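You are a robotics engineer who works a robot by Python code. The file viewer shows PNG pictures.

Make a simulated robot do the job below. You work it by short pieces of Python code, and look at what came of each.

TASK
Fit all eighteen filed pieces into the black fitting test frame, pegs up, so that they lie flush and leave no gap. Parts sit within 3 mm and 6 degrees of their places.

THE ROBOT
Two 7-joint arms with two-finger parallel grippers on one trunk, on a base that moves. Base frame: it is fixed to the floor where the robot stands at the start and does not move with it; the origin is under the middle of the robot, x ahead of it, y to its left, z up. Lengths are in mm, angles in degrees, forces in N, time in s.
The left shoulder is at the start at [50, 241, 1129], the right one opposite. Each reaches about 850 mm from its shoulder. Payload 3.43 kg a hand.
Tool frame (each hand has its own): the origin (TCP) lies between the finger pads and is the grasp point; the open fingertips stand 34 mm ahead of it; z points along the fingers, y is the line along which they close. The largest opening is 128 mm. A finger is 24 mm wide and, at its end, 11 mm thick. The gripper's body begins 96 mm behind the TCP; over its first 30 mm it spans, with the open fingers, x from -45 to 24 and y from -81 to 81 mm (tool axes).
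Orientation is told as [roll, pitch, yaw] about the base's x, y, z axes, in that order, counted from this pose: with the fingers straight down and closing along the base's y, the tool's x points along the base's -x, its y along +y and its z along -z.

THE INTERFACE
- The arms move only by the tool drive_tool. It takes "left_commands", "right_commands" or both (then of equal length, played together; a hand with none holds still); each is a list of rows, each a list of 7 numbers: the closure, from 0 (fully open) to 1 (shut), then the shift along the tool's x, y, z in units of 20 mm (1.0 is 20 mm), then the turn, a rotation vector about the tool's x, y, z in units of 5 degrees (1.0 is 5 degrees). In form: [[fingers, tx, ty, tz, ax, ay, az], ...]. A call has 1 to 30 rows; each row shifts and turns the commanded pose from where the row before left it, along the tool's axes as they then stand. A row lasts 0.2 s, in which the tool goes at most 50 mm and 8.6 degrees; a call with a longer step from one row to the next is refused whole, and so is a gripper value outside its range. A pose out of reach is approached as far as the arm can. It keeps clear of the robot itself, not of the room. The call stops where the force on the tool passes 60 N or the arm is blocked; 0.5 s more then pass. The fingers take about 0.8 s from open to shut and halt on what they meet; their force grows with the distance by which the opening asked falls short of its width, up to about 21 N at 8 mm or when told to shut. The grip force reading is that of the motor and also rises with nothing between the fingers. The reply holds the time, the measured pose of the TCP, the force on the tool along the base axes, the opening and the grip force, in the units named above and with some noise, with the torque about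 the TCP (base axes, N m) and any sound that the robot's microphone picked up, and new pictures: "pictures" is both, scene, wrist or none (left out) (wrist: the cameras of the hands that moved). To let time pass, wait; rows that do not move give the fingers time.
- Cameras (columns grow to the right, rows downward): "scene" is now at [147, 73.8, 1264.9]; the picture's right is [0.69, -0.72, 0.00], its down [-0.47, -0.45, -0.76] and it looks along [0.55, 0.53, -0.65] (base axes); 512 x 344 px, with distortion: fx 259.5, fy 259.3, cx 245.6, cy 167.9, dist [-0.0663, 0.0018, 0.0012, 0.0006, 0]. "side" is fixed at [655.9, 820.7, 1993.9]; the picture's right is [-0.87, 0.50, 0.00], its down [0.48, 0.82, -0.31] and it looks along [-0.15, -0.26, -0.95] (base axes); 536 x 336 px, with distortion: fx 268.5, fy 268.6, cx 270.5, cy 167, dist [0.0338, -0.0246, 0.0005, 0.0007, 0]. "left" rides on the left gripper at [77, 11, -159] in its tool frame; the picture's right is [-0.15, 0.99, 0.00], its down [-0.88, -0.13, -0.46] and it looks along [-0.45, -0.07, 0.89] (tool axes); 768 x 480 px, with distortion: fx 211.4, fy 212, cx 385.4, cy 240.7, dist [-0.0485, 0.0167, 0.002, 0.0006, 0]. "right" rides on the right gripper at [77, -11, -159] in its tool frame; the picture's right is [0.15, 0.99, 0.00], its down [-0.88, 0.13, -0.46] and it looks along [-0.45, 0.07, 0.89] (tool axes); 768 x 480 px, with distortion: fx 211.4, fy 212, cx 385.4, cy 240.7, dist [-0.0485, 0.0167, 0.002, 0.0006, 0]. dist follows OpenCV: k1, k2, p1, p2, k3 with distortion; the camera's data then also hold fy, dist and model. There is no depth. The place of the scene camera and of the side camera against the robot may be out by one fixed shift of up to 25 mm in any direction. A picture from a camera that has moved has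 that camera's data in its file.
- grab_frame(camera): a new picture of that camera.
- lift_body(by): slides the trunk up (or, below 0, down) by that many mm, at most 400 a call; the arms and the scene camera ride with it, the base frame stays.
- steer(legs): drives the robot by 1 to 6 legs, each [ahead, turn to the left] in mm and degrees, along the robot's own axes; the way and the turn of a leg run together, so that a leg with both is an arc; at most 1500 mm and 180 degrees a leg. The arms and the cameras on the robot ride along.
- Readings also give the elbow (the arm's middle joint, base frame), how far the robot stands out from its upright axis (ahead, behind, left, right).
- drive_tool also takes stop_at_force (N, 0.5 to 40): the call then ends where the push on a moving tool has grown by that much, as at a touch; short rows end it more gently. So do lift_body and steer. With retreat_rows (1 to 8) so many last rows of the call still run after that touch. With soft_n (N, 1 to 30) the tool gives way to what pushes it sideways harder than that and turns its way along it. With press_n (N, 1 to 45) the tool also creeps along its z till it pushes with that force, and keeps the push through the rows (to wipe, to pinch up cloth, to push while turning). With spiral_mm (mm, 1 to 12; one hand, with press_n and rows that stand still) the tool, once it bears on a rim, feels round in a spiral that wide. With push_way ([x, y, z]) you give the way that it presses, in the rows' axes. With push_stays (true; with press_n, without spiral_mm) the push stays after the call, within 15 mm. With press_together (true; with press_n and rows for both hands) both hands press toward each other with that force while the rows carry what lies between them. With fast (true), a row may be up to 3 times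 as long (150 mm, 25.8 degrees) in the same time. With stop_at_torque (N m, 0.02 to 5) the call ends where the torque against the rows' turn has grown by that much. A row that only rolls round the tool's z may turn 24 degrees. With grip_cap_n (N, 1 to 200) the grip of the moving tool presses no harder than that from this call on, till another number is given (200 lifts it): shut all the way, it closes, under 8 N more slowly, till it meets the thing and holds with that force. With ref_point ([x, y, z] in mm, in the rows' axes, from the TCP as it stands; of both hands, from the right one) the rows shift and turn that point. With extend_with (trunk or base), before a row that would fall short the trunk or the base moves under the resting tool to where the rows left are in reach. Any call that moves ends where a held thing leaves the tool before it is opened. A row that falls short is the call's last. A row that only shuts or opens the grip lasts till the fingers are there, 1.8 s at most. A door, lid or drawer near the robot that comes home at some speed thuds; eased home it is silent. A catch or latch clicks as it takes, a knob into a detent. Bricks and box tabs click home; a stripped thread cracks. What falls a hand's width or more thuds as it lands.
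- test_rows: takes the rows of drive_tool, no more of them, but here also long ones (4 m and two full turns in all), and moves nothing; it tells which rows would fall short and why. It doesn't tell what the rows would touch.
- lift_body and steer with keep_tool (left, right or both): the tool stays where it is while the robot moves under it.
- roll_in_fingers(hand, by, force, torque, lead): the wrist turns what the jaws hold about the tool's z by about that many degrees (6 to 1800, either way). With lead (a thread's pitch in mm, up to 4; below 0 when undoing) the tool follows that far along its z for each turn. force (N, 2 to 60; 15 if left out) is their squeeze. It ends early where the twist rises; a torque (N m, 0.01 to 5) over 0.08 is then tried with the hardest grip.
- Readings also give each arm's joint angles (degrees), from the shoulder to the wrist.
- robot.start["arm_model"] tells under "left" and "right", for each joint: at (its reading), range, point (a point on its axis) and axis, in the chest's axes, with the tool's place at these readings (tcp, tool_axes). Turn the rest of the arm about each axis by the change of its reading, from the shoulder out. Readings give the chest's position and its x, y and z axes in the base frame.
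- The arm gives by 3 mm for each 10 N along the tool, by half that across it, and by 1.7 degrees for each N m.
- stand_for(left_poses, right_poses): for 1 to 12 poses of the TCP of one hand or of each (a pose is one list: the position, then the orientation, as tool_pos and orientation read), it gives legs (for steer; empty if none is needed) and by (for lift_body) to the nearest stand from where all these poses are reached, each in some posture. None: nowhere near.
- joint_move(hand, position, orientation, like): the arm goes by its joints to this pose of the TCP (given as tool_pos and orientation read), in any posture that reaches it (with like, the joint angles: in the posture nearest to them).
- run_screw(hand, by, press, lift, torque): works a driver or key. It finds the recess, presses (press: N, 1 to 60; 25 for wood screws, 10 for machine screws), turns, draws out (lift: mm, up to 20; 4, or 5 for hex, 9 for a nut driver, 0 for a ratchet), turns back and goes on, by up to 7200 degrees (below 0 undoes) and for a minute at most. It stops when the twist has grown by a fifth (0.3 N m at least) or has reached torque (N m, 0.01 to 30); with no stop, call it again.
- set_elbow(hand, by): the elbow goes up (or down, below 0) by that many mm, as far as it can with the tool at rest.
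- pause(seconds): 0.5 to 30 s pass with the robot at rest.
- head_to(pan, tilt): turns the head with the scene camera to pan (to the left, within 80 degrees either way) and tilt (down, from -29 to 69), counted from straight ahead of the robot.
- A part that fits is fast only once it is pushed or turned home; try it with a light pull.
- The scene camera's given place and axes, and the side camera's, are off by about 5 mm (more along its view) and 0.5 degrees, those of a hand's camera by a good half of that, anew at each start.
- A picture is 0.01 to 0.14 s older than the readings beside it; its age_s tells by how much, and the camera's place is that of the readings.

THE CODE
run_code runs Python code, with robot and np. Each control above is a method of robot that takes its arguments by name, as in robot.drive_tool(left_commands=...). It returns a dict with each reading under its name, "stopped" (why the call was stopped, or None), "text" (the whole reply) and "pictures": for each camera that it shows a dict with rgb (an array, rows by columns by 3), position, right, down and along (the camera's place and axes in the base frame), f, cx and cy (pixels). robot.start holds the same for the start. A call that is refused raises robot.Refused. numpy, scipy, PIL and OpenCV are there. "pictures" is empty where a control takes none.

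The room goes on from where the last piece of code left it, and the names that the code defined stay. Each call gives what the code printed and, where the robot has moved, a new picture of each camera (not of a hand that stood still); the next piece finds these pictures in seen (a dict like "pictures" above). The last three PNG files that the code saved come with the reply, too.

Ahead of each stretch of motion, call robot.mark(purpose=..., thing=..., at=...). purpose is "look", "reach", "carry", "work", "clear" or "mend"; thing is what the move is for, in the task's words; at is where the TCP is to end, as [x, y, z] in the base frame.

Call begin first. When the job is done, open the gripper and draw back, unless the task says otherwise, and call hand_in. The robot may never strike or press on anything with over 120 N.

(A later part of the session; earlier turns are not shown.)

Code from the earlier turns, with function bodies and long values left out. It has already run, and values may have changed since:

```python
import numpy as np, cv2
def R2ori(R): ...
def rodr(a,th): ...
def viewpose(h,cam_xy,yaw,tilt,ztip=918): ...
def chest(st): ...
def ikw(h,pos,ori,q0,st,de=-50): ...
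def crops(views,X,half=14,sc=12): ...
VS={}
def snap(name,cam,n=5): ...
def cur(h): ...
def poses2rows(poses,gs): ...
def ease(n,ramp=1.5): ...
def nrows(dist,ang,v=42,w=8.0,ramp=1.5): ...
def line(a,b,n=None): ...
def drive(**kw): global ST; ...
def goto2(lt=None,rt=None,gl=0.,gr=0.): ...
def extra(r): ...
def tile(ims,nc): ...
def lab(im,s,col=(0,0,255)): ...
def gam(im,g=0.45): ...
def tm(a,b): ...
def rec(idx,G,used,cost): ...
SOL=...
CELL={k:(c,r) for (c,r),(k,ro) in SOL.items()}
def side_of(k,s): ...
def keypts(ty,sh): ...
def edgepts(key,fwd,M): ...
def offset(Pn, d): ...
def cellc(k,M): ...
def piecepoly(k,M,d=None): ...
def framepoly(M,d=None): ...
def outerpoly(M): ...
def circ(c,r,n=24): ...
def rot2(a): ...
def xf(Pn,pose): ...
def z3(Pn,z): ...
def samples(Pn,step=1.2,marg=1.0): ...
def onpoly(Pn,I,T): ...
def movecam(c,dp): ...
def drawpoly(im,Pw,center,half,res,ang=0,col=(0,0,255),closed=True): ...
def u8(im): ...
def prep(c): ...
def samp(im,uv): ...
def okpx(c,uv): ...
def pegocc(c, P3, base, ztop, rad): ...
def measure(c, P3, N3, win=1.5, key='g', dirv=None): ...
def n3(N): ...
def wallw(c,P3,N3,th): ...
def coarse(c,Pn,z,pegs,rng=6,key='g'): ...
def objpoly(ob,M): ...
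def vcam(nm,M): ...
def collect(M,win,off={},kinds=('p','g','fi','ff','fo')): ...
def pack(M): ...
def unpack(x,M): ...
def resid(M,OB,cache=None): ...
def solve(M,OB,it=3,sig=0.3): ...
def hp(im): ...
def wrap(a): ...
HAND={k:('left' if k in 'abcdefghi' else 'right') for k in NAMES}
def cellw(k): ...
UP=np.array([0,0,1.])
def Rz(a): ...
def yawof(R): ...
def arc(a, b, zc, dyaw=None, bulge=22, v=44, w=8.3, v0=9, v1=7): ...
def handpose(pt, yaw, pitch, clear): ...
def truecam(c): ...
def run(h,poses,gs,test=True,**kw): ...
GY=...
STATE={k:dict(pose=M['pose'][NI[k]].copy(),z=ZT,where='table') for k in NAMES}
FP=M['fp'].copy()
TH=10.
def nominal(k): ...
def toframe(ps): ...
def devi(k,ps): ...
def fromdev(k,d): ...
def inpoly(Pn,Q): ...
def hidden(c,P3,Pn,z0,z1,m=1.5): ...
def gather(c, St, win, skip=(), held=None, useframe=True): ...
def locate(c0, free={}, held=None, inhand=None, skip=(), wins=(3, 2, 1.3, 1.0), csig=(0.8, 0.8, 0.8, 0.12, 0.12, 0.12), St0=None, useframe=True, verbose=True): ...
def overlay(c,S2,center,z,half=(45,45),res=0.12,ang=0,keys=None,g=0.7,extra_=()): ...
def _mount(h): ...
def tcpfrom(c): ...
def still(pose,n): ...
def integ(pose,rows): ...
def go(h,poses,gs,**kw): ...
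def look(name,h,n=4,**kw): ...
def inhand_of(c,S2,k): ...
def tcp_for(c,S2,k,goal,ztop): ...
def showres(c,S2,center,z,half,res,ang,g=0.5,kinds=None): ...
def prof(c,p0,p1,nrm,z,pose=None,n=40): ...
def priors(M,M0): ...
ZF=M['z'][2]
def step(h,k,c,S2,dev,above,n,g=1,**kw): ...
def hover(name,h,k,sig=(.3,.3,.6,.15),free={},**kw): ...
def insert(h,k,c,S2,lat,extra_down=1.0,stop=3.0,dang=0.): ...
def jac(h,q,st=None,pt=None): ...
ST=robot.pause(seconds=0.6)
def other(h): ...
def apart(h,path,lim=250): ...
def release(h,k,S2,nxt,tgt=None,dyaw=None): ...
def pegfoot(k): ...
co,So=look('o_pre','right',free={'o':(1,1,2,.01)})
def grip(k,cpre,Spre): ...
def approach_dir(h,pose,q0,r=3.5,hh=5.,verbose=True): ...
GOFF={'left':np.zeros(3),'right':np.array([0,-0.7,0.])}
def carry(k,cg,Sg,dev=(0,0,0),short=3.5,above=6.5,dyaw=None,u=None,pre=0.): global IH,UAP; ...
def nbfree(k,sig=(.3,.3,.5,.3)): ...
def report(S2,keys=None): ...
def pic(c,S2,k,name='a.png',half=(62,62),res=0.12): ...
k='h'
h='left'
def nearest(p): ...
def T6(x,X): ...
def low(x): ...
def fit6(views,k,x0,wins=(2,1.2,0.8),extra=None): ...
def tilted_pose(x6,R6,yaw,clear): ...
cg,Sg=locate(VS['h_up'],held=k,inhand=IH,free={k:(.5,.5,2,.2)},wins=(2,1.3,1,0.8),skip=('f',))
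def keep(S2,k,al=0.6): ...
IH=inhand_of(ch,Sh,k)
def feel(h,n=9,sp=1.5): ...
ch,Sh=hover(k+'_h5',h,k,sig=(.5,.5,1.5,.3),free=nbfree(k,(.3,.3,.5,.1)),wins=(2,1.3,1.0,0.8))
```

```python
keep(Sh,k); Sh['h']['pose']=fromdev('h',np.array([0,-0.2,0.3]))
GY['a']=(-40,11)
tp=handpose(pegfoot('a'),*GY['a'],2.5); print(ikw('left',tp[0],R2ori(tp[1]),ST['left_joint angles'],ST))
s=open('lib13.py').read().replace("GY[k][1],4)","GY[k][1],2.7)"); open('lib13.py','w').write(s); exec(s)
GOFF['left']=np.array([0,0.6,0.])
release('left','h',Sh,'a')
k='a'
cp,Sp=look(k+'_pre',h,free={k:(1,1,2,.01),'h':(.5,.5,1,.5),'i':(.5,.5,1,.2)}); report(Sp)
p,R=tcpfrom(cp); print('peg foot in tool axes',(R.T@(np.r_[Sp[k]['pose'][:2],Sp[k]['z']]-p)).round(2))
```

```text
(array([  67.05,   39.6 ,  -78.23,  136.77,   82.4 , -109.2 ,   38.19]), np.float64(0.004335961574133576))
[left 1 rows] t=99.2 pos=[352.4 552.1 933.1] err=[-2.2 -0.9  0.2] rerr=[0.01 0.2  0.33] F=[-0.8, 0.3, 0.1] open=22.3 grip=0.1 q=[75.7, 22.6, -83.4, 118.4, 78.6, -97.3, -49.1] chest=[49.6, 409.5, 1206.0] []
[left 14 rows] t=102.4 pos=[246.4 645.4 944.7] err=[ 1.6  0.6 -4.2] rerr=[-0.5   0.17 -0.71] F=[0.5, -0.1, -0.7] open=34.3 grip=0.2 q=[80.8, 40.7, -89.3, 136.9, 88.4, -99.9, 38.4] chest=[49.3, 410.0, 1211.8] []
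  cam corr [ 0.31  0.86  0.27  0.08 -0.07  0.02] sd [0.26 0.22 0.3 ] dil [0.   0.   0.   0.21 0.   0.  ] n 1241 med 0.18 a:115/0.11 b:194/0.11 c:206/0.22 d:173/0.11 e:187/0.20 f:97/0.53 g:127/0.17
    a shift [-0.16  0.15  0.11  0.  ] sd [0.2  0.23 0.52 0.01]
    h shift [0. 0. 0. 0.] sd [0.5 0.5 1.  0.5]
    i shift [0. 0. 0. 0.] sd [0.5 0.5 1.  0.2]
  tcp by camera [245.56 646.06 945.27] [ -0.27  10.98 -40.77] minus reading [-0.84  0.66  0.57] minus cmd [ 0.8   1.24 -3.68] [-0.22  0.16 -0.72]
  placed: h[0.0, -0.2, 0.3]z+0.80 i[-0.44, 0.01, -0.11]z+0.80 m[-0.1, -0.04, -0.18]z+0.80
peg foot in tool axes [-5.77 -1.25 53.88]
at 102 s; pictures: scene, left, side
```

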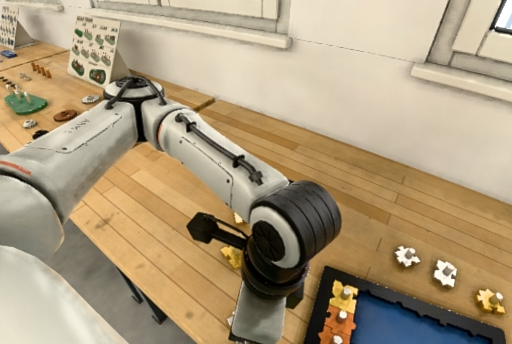

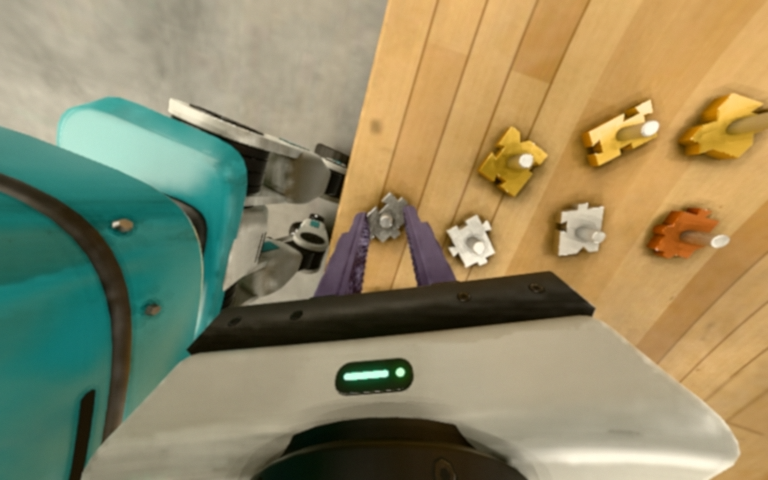

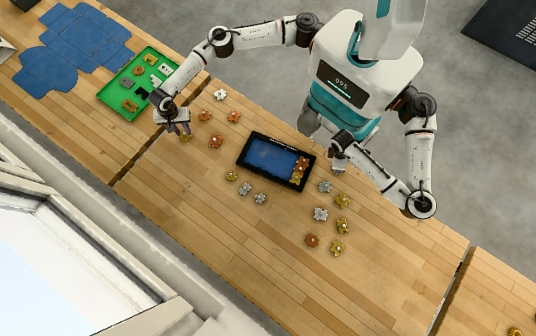

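```python
lib15=r'''
def insert(h,k,c,S2,dev=(0,0,0),stop=4.0,end=-10.3,gain=1.0):
    a=tcpfrom(c); ab=S2[k]['z']-TH-ZF; e=(np.array(dev,float)-devi(k,S2[k]['pose']))*gain
    print(' insert: correction',e.round(2),'from',round(ab,2))
    def pose(f,z):
        Z=Rz(e[2]*f); pc=np.r_[S2[k]['pose'][:2],0]
        return (pc+Z@(a[0]-pc)+np.r_[rot2(FP[2])@e[:2]*f,z-ab],Z@a[1])
    path=[a]
    if ab>3.5: z=2.3; path+=[pose(0.6,(ab+z)/2+0.3),pose(1,z)]
    else: z=ab-0.3; path+=[pose(1,z)]
    while z>-2.5: z-=1.0; path.append(pose(1,z))
    while z-2.0>end+1.2: z-=2.0; path.append(pose(1,z))
    while z-1.2>end: z-=1.2; path.append(pose(1,z))
    path.append(pose(1,end))
    return go(h,path,1,stop_at_force=stop)
def bestdev(k,S2):
    # the middle between the frame's and the laid neighbours' offsets
    c,r=CELL[k]; ds=[]
    for dc,dr in ((1,0),(-1,0),(0,1),(0,-1)):
        cc=(c+dc,r+dr)
        if cc not in SOL: ds.append(np.zeros(2))
        elif S2[SOL[cc][0]]['where']=='frame': j=SOL[cc][0]; ds.append(devi(j,S2[j]['pose'])[:2])
    ds=np.array(ds); return np.r_[0.8*(ds.max(0)+ds.min(0))/2,0]
def keep(S2,k,al=0.6):
    for j in nbfree(k): STATE[j]['pose']=STATE[j]['pose']+al*(S2[j]['pose']-STATE[j]['pose'])
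def foot(c,S2,k):
    p,R=tcpfrom(c); print('  peg foot in tool axes',(R.T@(np.r_[S2[k]['pose'][:2],S2[k]['z']]-p)).round(2))
def fetch(k,**kw):
    global cp,Sp,cg,Sg,ch,Sh,h
    h=HAND[k]; cp,Sp=PRE[k]
    cg,Sg=grip(k,cp,Sp); assert 10.5<ST[h+'_opening']<14
    r=carry(k,cg,Sg,**{'short':2.5,'above':6.0,**kw}); assert not r['stopped']
    ch,Sh=hover(k+'_h1',h,k,sig=(.5,.5,3,.2),free=nbfree(k,(.4,.4,.6,.15)),wins=(3,2,1.3,1.0,0.8)); report(Sh,nbfree(k)); foot(ch,Sh,k)
    pic(ch,Sh,k,half=(55,55),res=0.11); print('  aim',bestdev(k,Sh).round(2))
def lay(k,dev=None,**kw):
    global ch,Sh,IH
    h=HAND[k]; keep(Sh,k); IH=inhand_of(ch,Sh,k)
    insert(h,k,ch,Sh,bestdev(k,Sh) if dev is None else dev,**kw)
    n=sum(1 for v in VS if v.startswith(k+'_h'))+1
    ch,Sh=hover(k+'_h%d'%n,h,k,sig=(.25,.25,.8,.15),free=nbfree(k,(.3,.3,.5,.1)),wins=(2,1.3,1.0,0.8)); report(Sh,nbfree(k))
    pic(ch,Sh,k,'b.png',half=(55,55),res=0.14)
    return Sh[k]['z']-TH-ZF
PRE={}
def leave(k,nxt,**kw):
    h=HAND[k]; assert Sh[k]['z']-TH-ZF<-7.8; keep(Sh,k)
    release(h,k,Sh,nxt,**kw)
    if nxt: PRE[nxt]=look(nxt+'_pre',h,free={nxt:(1,1,2,.01)}); foot(*PRE[nxt],nxt)
'''
open('lib15.py','w').write(lib15); exec(lib15)
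PRE['a']=(cp,Sp); PRE['o']=(co,So)
fetch('a')
```

```text
[left 5 rows] t=104.2 pos=[245.5 644.6 929.2] err=[ 0.5 -0.8 -0.4] rerr=[-0.07 -0.08 -0.03] F=[-0.2, -0.1, -0.2] open=12.3 grip=21.2 q=[79.0, 40.3, -91.2, 136.5, 85.0, -99.1, 38.4] chest=[49.4, 409.9, 1211.8] []
  cam corr [-0.05 -1.12 -0.37 -0.03  0.03 -0.23] sd [0.28 0.25 0.31] dil [0.   0.   0.   0.18] n 1009 med 0.18 a:82/0.12 b:194/0.10 c:205/0.21 d:173/0.14 e:186/0.20 g:63/0.47
    a shift [-0.    0.04 -0.4   0.  ] sd [0.24 0.26 0.58 0.01]
  tcp by camera [245.31 645.33 929.8 ] [  0.01  11.08 -40.89] minus reading [-0.19  0.73  0.6 ] minus cmd [ 0.92  0.83 -2.6 ] [-0.1   0.17 -0.66]
  peg foot in tool axes [-2.58 -0.77 38.74]
  approach [ 0.57 -0.82] frame axes [ 1.   -0.02] q [  85.    7.  -90.  106.   83. -101.   -9.] dq [-0.43 -0.6  -0.51 -0.85 -0.6   0.45] margin [ 17.    2.1 204.6   2.3  18.5  12.2] dz [-0.09  0.   -0.1  -0.02 -0.12  0.09]
[left 13 rows] t=107.2 pos=[376.3 519.5 950.6] err=[ 0.6  0.1 -2.9] rerr=[ 0.02  0.11 -0.46] F=[-0.4, 0.2, -2.1] open=12.3 grip=21.2 q=[89.6, 7.1, -95.2, 106.4, 86.6, -96.0, -8.7] chest=[49.2, 408.6, 1212.5] []
  cam corr [ 0.05 -0.37 -0.11  0.06 -0.06 -0.15] sd [0.2  0.26 0.15] dil [ 0.01  0.18 -0.1   0.14  0.21  0.27] n 1722 med 0.16 a:74/0.21 b:189/0.19 h:78/0.11 i:70/0.11 j:129/0.14 k:139/0.14 l:113/0.10 m:140/0.29 fi:199/0.29 ff:171/0.17 fo:254/0.10
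    a shift [ 0.27 -0.12 -0.03  0.01] sd [0.23 0.19 0.6  0.2 ]
    h shift [-0.1   0.22  0.14  0.  ] sd [0.22 0.15 0.33 0.15]
    i shift [ 0.26 -0.36  0.15  0.  ] sd [0.18 0.15 0.37 0.15]
  tcp by camera [376.95 519.28 952.21] [ -0.11  11.16 -90.64] minus reading [ 0.65 -0.22  1.61] minus cmd [ 1.23 -0.11 -1.26] [ 0.08  0.12 -0.5 ]
  == a dev [-1.5   1.14 -0.53] above rim 4.75
  placed: h[-0.24, -0.15, 0.44]z+0.80 i[-0.0, 0.01, 0.04]z+0.80
  peg foot in tool axes [-2.69 -0.5  38.71]
  aim [-0.1  -0.06  0.  ]
at 107 s; pictures: scene, left, side, a.png
```

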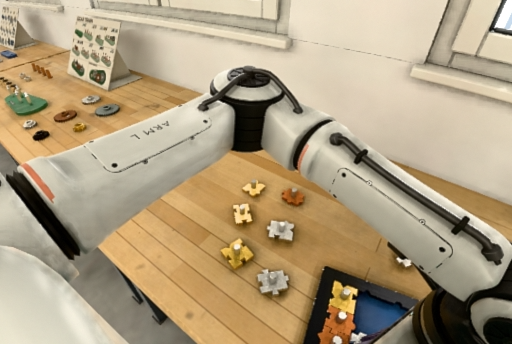

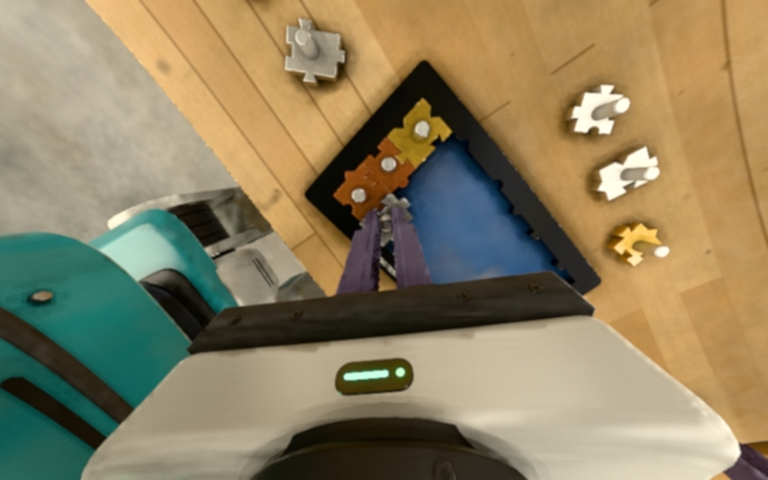

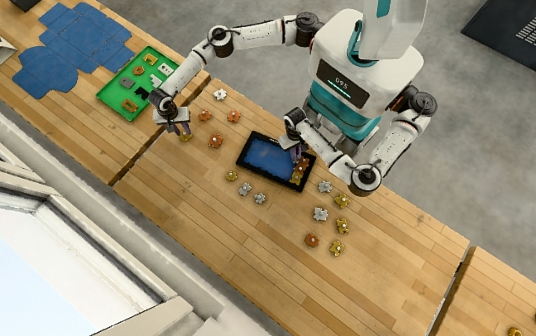

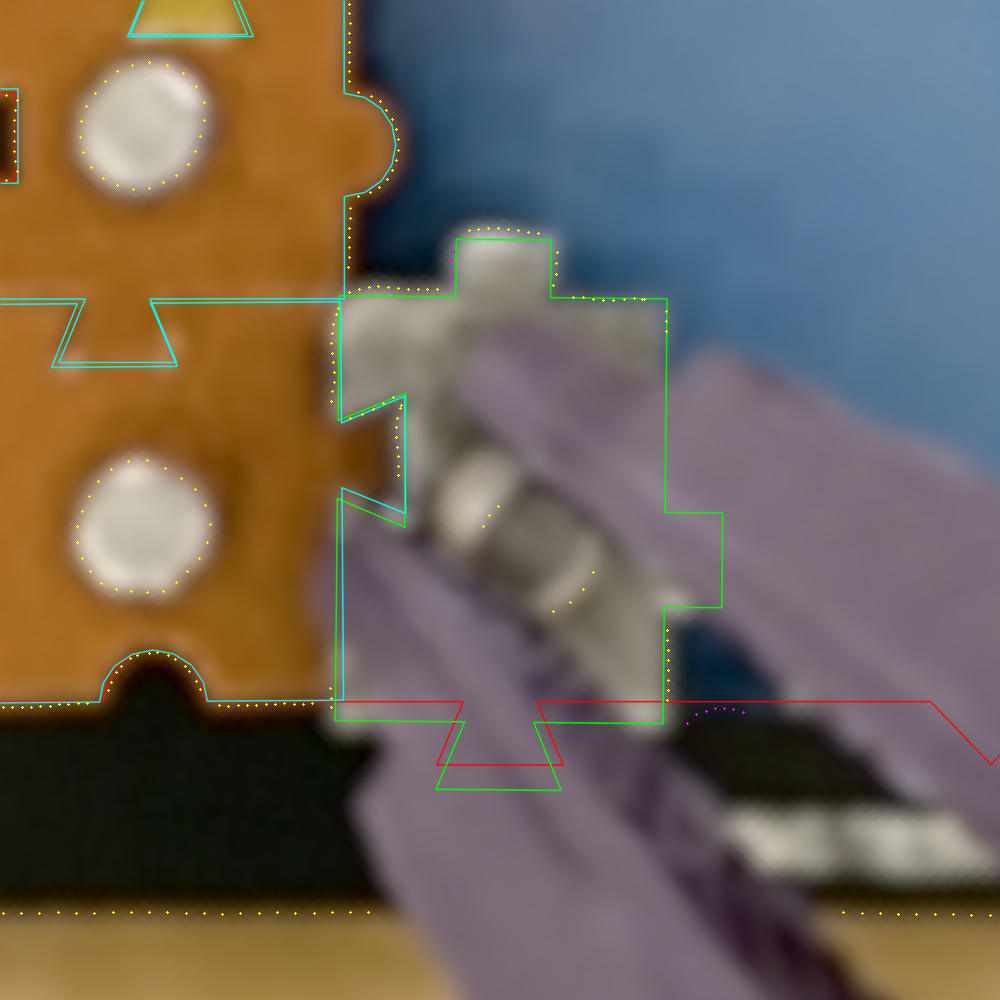

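```python
print(lay('a',stop=5))
```

```text
insert: correction [ 1.4  -1.2   0.53] from 4.75
STOPPED stopped in row 8 (left hand): the force on the tool changed by as much as was asked; the commanded pose now lies on the row's line, as far along as the tool got
[left 12 rows] t=109.3 pos=[375.9 517.7 945.6] err=[-1.   0.3  8.4] rerr=[-0.16  0.18  0.04] F=[-0.3, 0.4, -0.8] open=12.3 grip=20.7 q=[89.0, 6.8, -95.6, 106.2, 86.1, -95.7, -8.1] chest=[49.3, 408.7, 1212.4] ["stopped in row 8 (left hand): the force on the tool changed by as much as was asked; the commanded pose now lies on the row's line, as far along as the tool got"]
  cam corr [ 0.5   0.1  -0.13  0.06 -0.05  0.02] sd [0.19 0.25 0.15] dil [-0.05  0.15 -0.13  0.12  0.3   0.19] n 1705 med 0.17 a:73/0.18 b:188/0.18 h:79/0.11 i:71/0.14 j:129/0.11 k:140/0.12 l:106/0.14 m:140/0.32 fi:196/0.22 ff:168/0.16 fo:256/0.12
    a shift [ 0.06 -0.09  0.06  0.01] sd [0.18 0.16 0.5  0.15]
    h shift [-0.15  0.24 -0.22  0.  ] sd [0.19 0.14 0.31 0.1 ]
    i shift [-0.01 -0.12 -0.04  0.  ] sd [0.16 0.14 0.34 0.1 ]
  tcp by camera [376.24 518.04 946.02] [ -0.1   11.12 -90.13] minus reading [0.34 0.34 0.42] minus cmd [0.27 0.53 7.91] [ 0.03  0.07 -0.39]
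  == a dev [-0.81 -0.22  0.03] above rim -1.44
  placed: h[-0.43, -0.15, 0.16]z+0.80 i[-0.09, -0.06, -0.06]z+0.80
-1.436542353068603
at 109 s; pictures: scene, left, side, b.png
```

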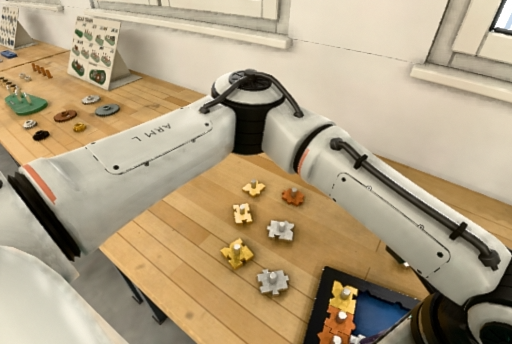

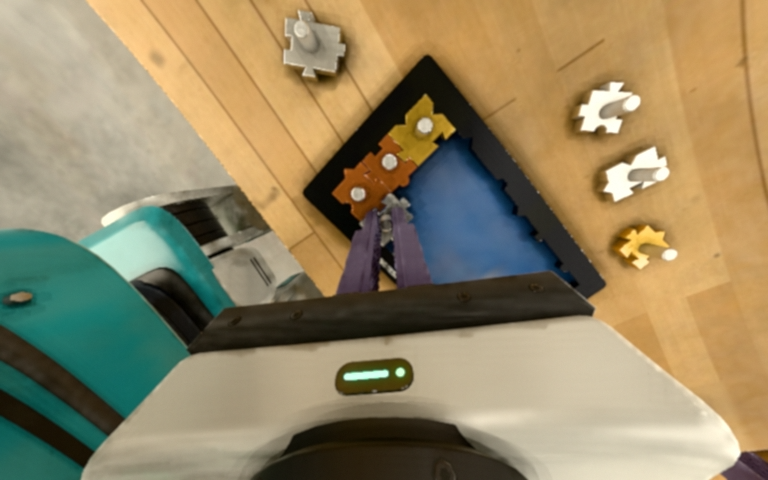

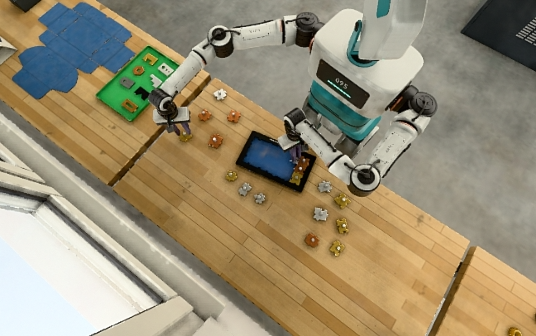

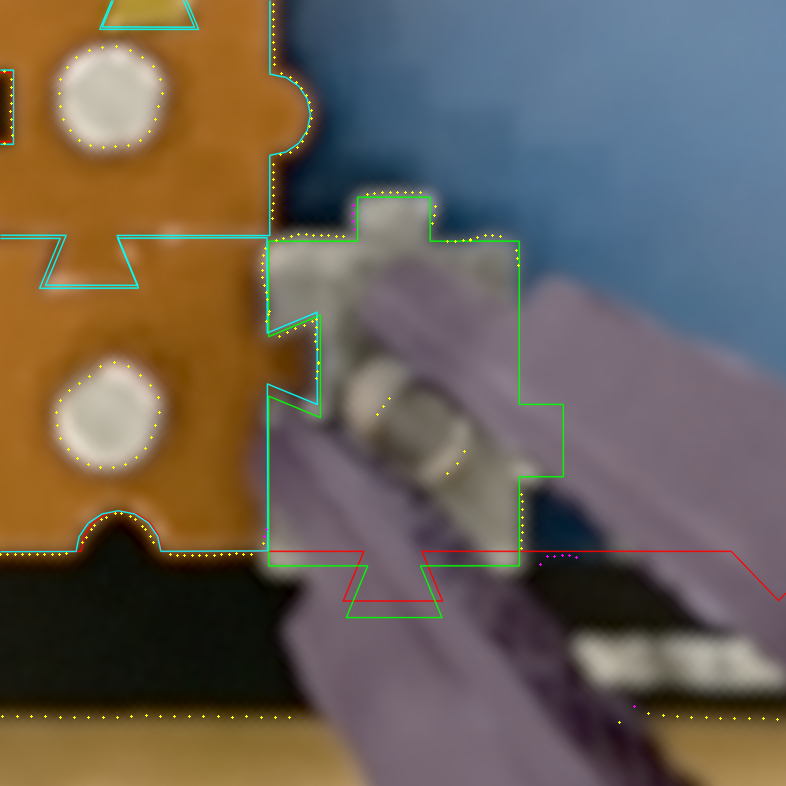

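```python
print(lay('a',dev=(0,-0.05,0),stop=8))
```

```text
insert: correction [ 0.81  0.17 -0.03] from -1.44
[left 7 rows] t=110.9 pos=[377.  516.1 937.1] err=[ 0.1 -1.4 -0.1] rerr=[-0.02  0.2   0.1 ] F=[1.1, 2.5, -1.5] open=12.3 grip=20.9 q=[88.3, 6.4, -96.4, 105.7, 85.1, -95.2, -8.1] chest=[49.3, 408.8, 1212.4] []
  cam corr [ 0.08 -0.09  0.66  0.01 -0.02 -0.02] sd [0.18 0.23 0.14] dil [-0.08  0.17 -0.14  0.06  0.4   0.22] n 1699 med 0.17 a:72/0.24 b:175/0.19 h:110/0.14 i:72/0.09 j:128/0.12 k:140/0.09 l:94/0.12 m:140/0.21 fi:197/0.25 ff:166/0.14 fo:255/0.13
    a shift [ 0.08 -0.05 -0.1   0.  ] sd [0.18 0.16 0.48 0.15]
    h shift [-0.02 -0.14 -0.28  0.01] sd [0.14 0.12 0.28 0.1 ]
    i shift [ 0.1  -0.05 -0.09  0.  ] sd [0.17 0.15 0.34 0.1 ]
  tcp by camera [376.8  516.93 937.99] [ -0.09  11.28 -90.18] minus reading [-0.2   0.83  0.89] minus cmd [-0.06 -0.56  0.83] [ 0.15 -0.01 -0.02]
  == a dev [ 0.43 -0.33 -0.11] above rim -9.45
  placed: h[-0.21, -0.26, -0.03]z+0.81 i[-0.02, 0.02, -0.13]z+0.80
-9.449585499893146
at 111 s; pictures: scene, left, side, b.png
```

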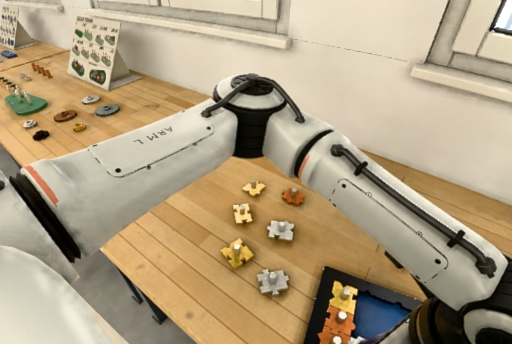

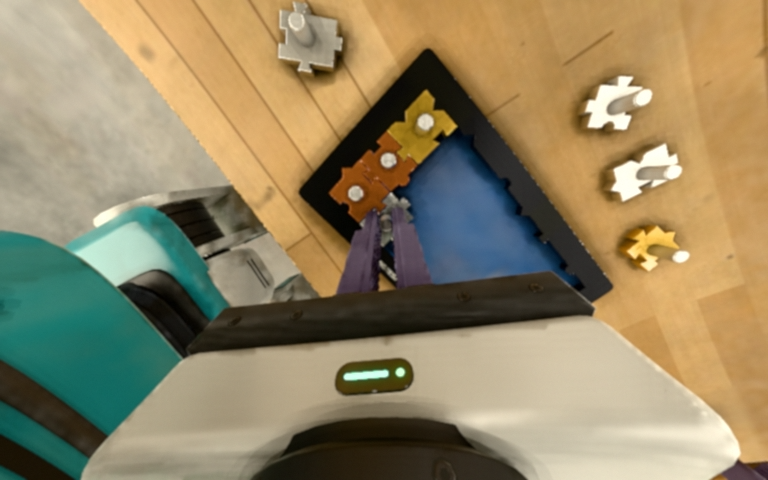

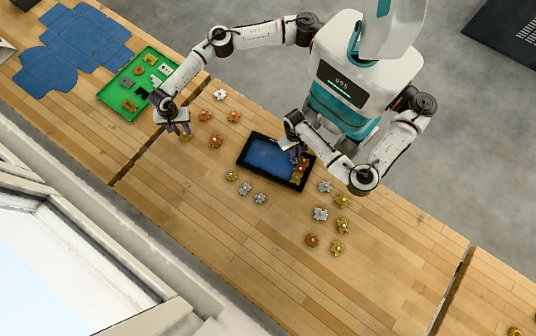

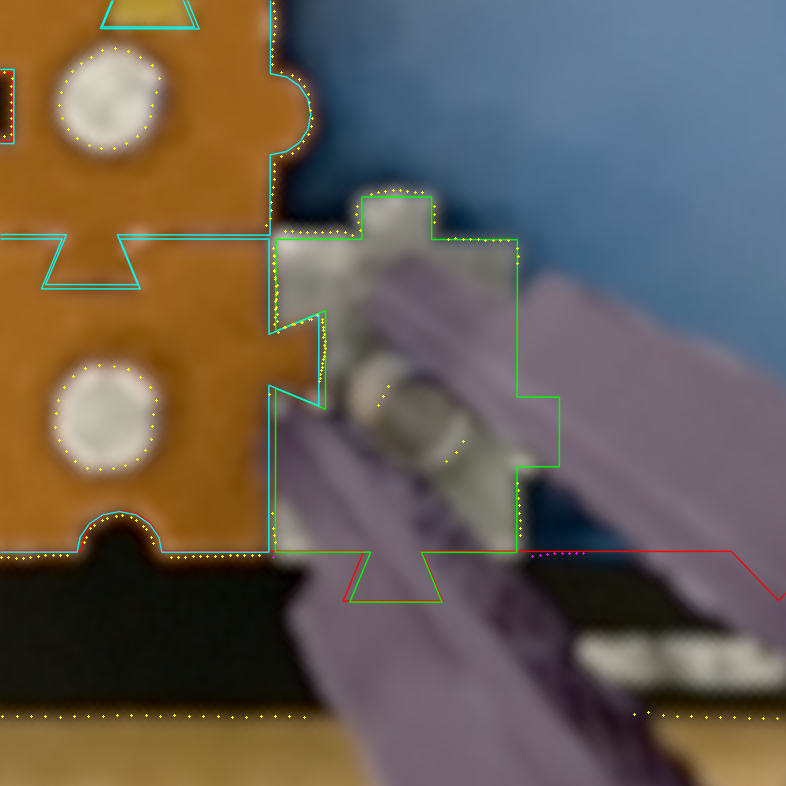

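```python
leave('a','e')
fetch('o')
```

```text
[left 1 rows] t=111.7 pos=[375.9 515.3 937.6] err=[-0.9 -2.1  0.2] rerr=[-0.46  0.2   0.  ] F=[0.4, 0.0, -0.1] open=21.9 grip=0.1 q=[88.2, 6.6, -96.2, 105.7, 85.3, -95.0, -8.3] chest=[49.3, 408.7, 1212.4] []
[left 13 rows] t=114.7 pos=[356.4 860.7 944.6] err=[-0.8 -1.  -2.7] rerr=[-0.29  0.21 -0.  ] F=[-0.2, -0.3, -0.8] open=34.5 grip=0.1 q=[83.8, 66.7, -89.4, 107.2, 86.5, -86.0, -47.0] chest=[49.6, 409.6, 1219.3] []
  cam corr [-0.15 -0.18  0.97 -0.02 -0.01 -0.09] sd [0.36 0.39 0.31] dil [0.   0.   0.   0.22] n 718 med 0.18 c:97/0.55 d:62/0.11 e:166/0.16 f:144/0.16 g:170/0.17
    e shift [ 0.    0.07 -0.08 -0.  ] sd [0.19 0.22 0.49 0.01]
  tcp by camera [356.87 861.22 946.18] [ -0.35  -0.17 -70.01] minus reading [0.47 0.52 1.58] minus cmd [-0.36 -0.49 -1.11] [-0.28  0.27 -0.01]
  peg foot in tool axes [ 0.57  0.87 54.89]
[right 5 rows] t=116.9 pos=[749.6 183.7 928.8] err=[ 1.6 -0.6  0.8] rerr=[-0.17 -0.14 -0.04] F=[0.4, -1.0, -0.2] open=12.3 grip=21.7 q=[86.7, 39.9, -96.3, 43.4, -85.7, 82.3, -45.8] chest=[49.7, 409.6, 1219.3] []
  cam corr [-0.24  0.2   0.03  0.12  0.06 -0.03] sd [0.31 0.39 0.41] dil [0.   0.   0.   0.05] n 570 med 0.26 n:215/0.11 o:100/0.21 p:136/0.40 q:71/0.32
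    o shift [ 1.36 -0.24  0.46  0.  ] sd [0.28 0.3  0.5  0.01]
  tcp by camera [749.59 184.32 927.04] [  -0.02    0.06 -113.33] minus reading [-0.01  0.62 -1.76] minus cmd [ 0.03  0.22 -0.56] [ 0.02 -0.13 -0.27]
  peg foot in tool axes [-0.33  0.63 35.76]
  approach [0.26 0.97] frame axes [-0.63  0.78] q [ 91.   7. -98.  89. -88.  83.  -5.] dq [-0.51 -0.66 -0.33 -1.04 -0.36 -0.39] margin [20.8  2.4 16.8  2.4 11.1 17.6] dz [-0.09 -0.01 -0.07 -0.02 -0.09 -0.09]
[right 21 rows] t=121.6 pos=[439.5 567.4 951.7] err=[-1.7 -1.   1. ] rerr=[-0.1  -0.25 -0.33] F=[0.0, 0.3, -2.1] open=12.3 grip=20.6 q=[90.0, 7.2, -95.5, 89.7, -90.2, 84.5, -4.4] chest=[50.6, 409.2, 1219.6] []
  cam corr [-0.89 -0.26  0.8   0.07 -0.01 -0.02] sd [0.2  0.3  0.13] dil [-0.01  0.1   0.02  0.26 -0.03  0.05  0.11] n 1389 med 0.12 a:118/0.08 b:129/0.15 h:70/0.08 i:67/0.14 j:129/0.12 k:132/0.10 m:91/0.12 o:97/0.11 fi:84/0.48 ff:51/0.17 fo:255/0.08
    o shift [-0.21  0.36 -0.25 -0.02] sd [0.16 0.18 0.48 0.2 ]
    a shift [-0.09  0.07 -0.03 -0.  ] sd [0.14 0.2  0.33 0.15]
    i shift [-0.05 -0.1  -0.02  0.01] sd [0.19 0.18 0.42 0.15]
    m shift [ 0.18 -0.03  0.05  0.01] sd [0.15 0.19 0.35 0.15]
  tcp by camera [438.53 568.2  950.39] [  0.19   0.04 -75.48] minus reading [-0.97  0.8  -1.31] minus cmd [-2.7  -0.21 -0.34] [ 0.03 -0.2  -0.21]
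  == o dev [-0.21 -4.1  -0.46] above rim 5.65
  placed: a[0.32, -0.36, -0.14]z+0.80 i[-0.01, -0.1, -0.12]z+0.81 m[0.03, 0.09, -0.13]z+0.81
  peg foot in tool axes [ 0.07  0.51 35.77]
  aim [0.01 0.03 0.  ]
at 122 s; pictures: scene, right, left, side, a.png
```

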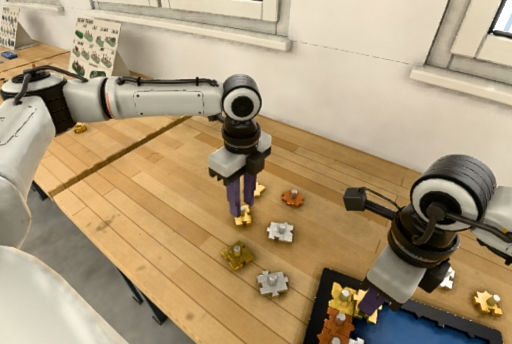

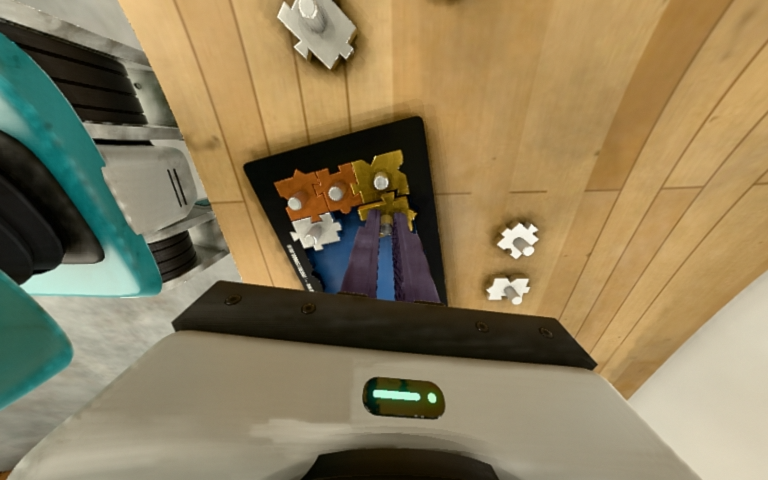

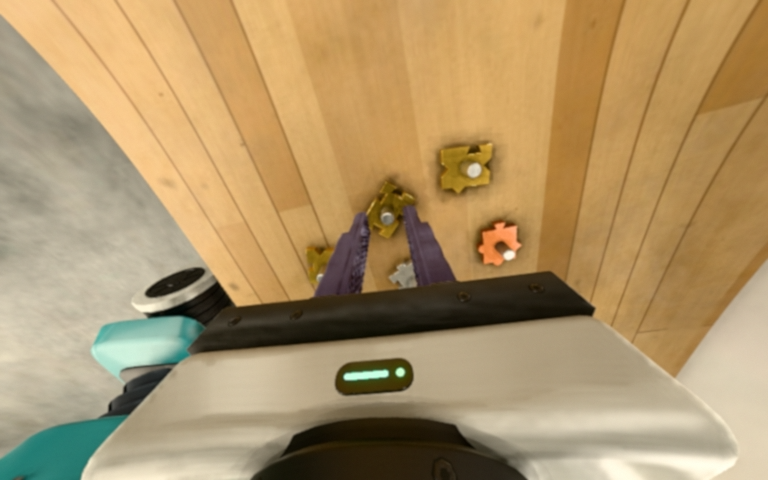

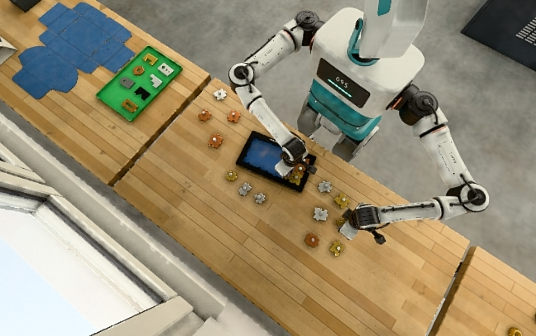

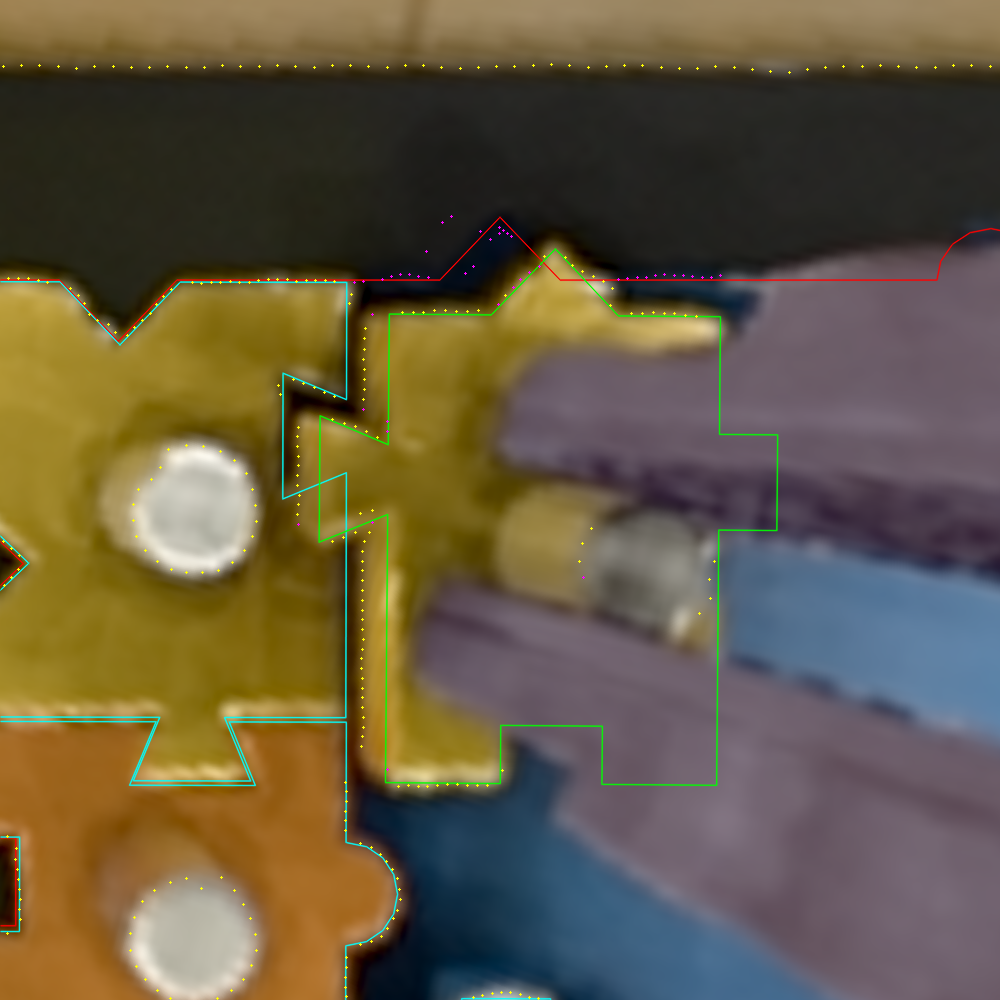

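```python
SILH=8.
ch,Sh=locate(VS['o_h1'],held='o',inhand=IH,free={'o':(.5,.5,3,.2),**nbfree('o',(.4,.4,.6,.15))},wins=(2,1.3,1.0,0.8)); print(devi('o',Sh['o']['pose']))
print(lay('o',stop=7))
```

```text
cam corr [-0.89 -0.26  0.8   0.07 -0.01 -0.02] sd [0.2  0.3  0.13] dil [-0.01  0.1   0.02  0.22 -0.04  0.05  0.11] n 1389 med 0.12 a:119/0.08 b:129/0.15 h:70/0.08 i:67/0.14 j:129/0.12 k:132/0.10 m:91/0.12 o:96/0.10 fi:84/0.48 ff:51/0.17 fo:255/0.08
    o shift [-0.1   0.23 -0.17 -0.01] sd [0.16 0.18 0.48 0.2 ]
    a shift [-0.09  0.07 -0.03 -0.  ] sd [0.14 0.2  0.33 0.15]
    i shift [-0.05 -0.1  -0.02  0.01] sd [0.19 0.18 0.42 0.15]
    m shift [ 0.18 -0.03  0.05  0.01] sd [0.15 0.19 0.35 0.15]
[-0.04 -4.09 -0.38]
 insert: correction [0.06 4.12 0.38] from 5.66
STOPPED stopped in row 9 (right hand): the force on the tool changed by as much as was asked; the commanded pose now lies on the row's line, as far along as the tool got
[right 12 rows] t=123.9 pos=[442.4 569.4 944.5] err=[ 0.5 -1.2 10.1] rerr=[-0.24  0.34  0.1 ] F=[-2.7, -0.3, -2.1] open=12.3 grip=21.4 q=[89.2, 6.8, -95.9, 88.0, -90.4, 84.1, -6.1] chest=[50.4, 409.1, 1219.6] ["stopped in row 9 (right hand): the force on the tool changed by as much as was asked; the commanded pose now lies on the row's line, as far along as the tool got"]
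  cam corr [-1.52  0.06  0.75  0.13 -0.04  0.03] sd [0.2  0.29 0.14] dil [-0.    0.26  0.02  0.13 -0.01  0.11  0.22] n 1301 med 0.14 a:117/0.08 b:117/0.18 h:70/0.14 i:71/0.12 j:128/0.14 k:131/0.14 m:82/0.16 o:96/0.17 fi:48/0.33 ff:42/0.22 fo:247/0.09
    o shift [ 0.1  -0.08  0.14  0.02] sd [0.14 0.16 0.42 0.15]
    a shift [-0.05  0.1  -0.04 -0.01] sd [0.13 0.18 0.32 0.1 ]
    i shift [ 0.02 -0.06  0.03  0.  ] sd [0.18 0.16 0.37 0.1 ]
    m shift [0.19 0.05 0.2  0.  ] sd [0.14 0.19 0.33 0.1 ]
  tcp by camera [442.38 570.34 943.28] [ -0.21   0.02 -74.98] minus reading [-0.02  0.94 -1.22] minus cmd [-1.49 -0.41  8.62] [-0.1   0.23 -0.04]
  == o dev [0.54 0.08 0.26] above rim -1.43
  placed: a[0.25, -0.33, -0.18]z+0.79 i[0.03, -0.08, -0.08]z+0.80 m[0.05, 0.22, 0.05]z+0.80
-1.4263461642711945
at 124 s; pictures: scene, right, side, b.png
```

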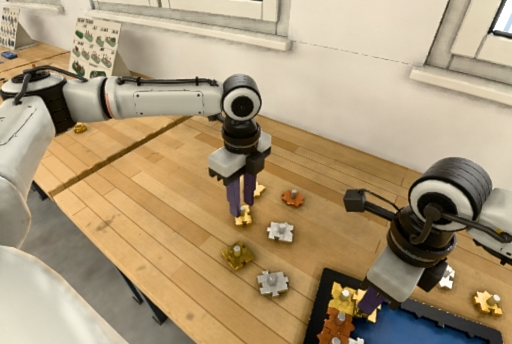

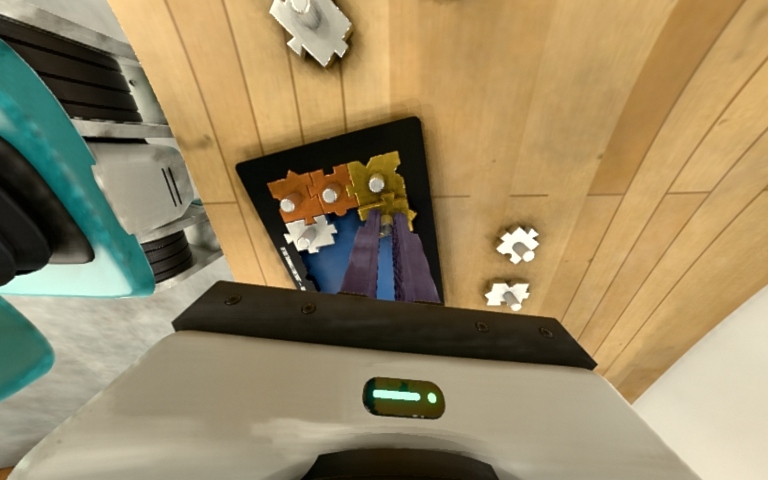

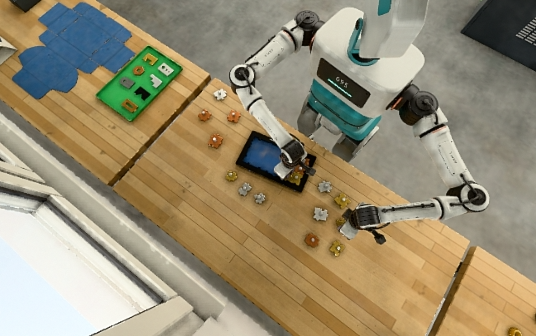

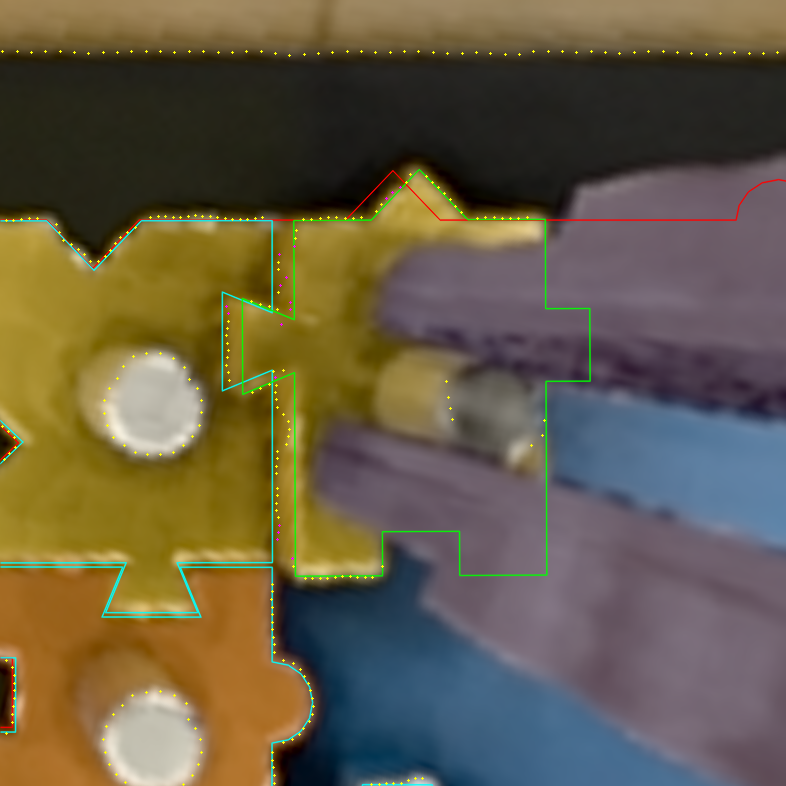

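```python
print(lay('o',dev=(0.05,-0.35,0.2),stop=9))
```

```text
insert: correction [-0.49 -0.43 -0.06] from -1.43
[right 7 rows] t=125.6 pos=[442.7 569.7 936.3] err=[ 1.  -0.8  1.9] rerr=[-0.06 -0.23 -0.16] F=[-1.1, 0.0, -1.1] open=12.3 grip=21.1 q=[88.5, 6.7, -96.6, 88.2, -91.4, 83.3, -5.8] chest=[50.5, 409.2, 1219.6] []
  cam corr [-0.7   0.43  0.24  0.04  0.01 -0.  ] sd [0.19 0.29 0.14] dil [-0.06  0.02 -0.    0.13 -0.07  0.08  0.27] n 1290 med 0.14 a:111/0.13 b:107/0.16 h:69/0.16 i:72/0.15 j:128/0.09 k:110/0.20 m:140/0.19 o:95/0.20 fi:42/0.45 ff:36/0.21 fo:239/0.08
    o shift [ 0.06 -0.04  0.04  0.01] sd [0.15 0.16 0.44 0.15]
    a shift [-0.03  0.05  0.11 -0.  ] sd [0.14 0.18 0.32 0.1 ]
    i shift [-0.01 -0.05  0.06  0.  ] sd [0.18 0.16 0.37 0.1 ]
    m shift [ 0.09 -0.2   0.33  0.01] sd [0.13 0.13 0.3  0.1 ]
  tcp by camera [442.1  570.26 935.74] [  0.09   0.01 -75.07] minus reading [-0.6   0.56 -0.56] minus cmd [ 0.36 -0.22  1.33] [ 0.07 -0.29 -0.03]
  == o dev [0.58 0.01 0.21] above rim -8.95
  placed: a[0.23, -0.34, -0.06]z+0.80 i[0.04, -0.11, -0.04]z+0.80 m[0.24, 0.1, 0.3]z+0.81
-8.949408390433064
at 126 s; pictures: scene, right, side, b.png
```

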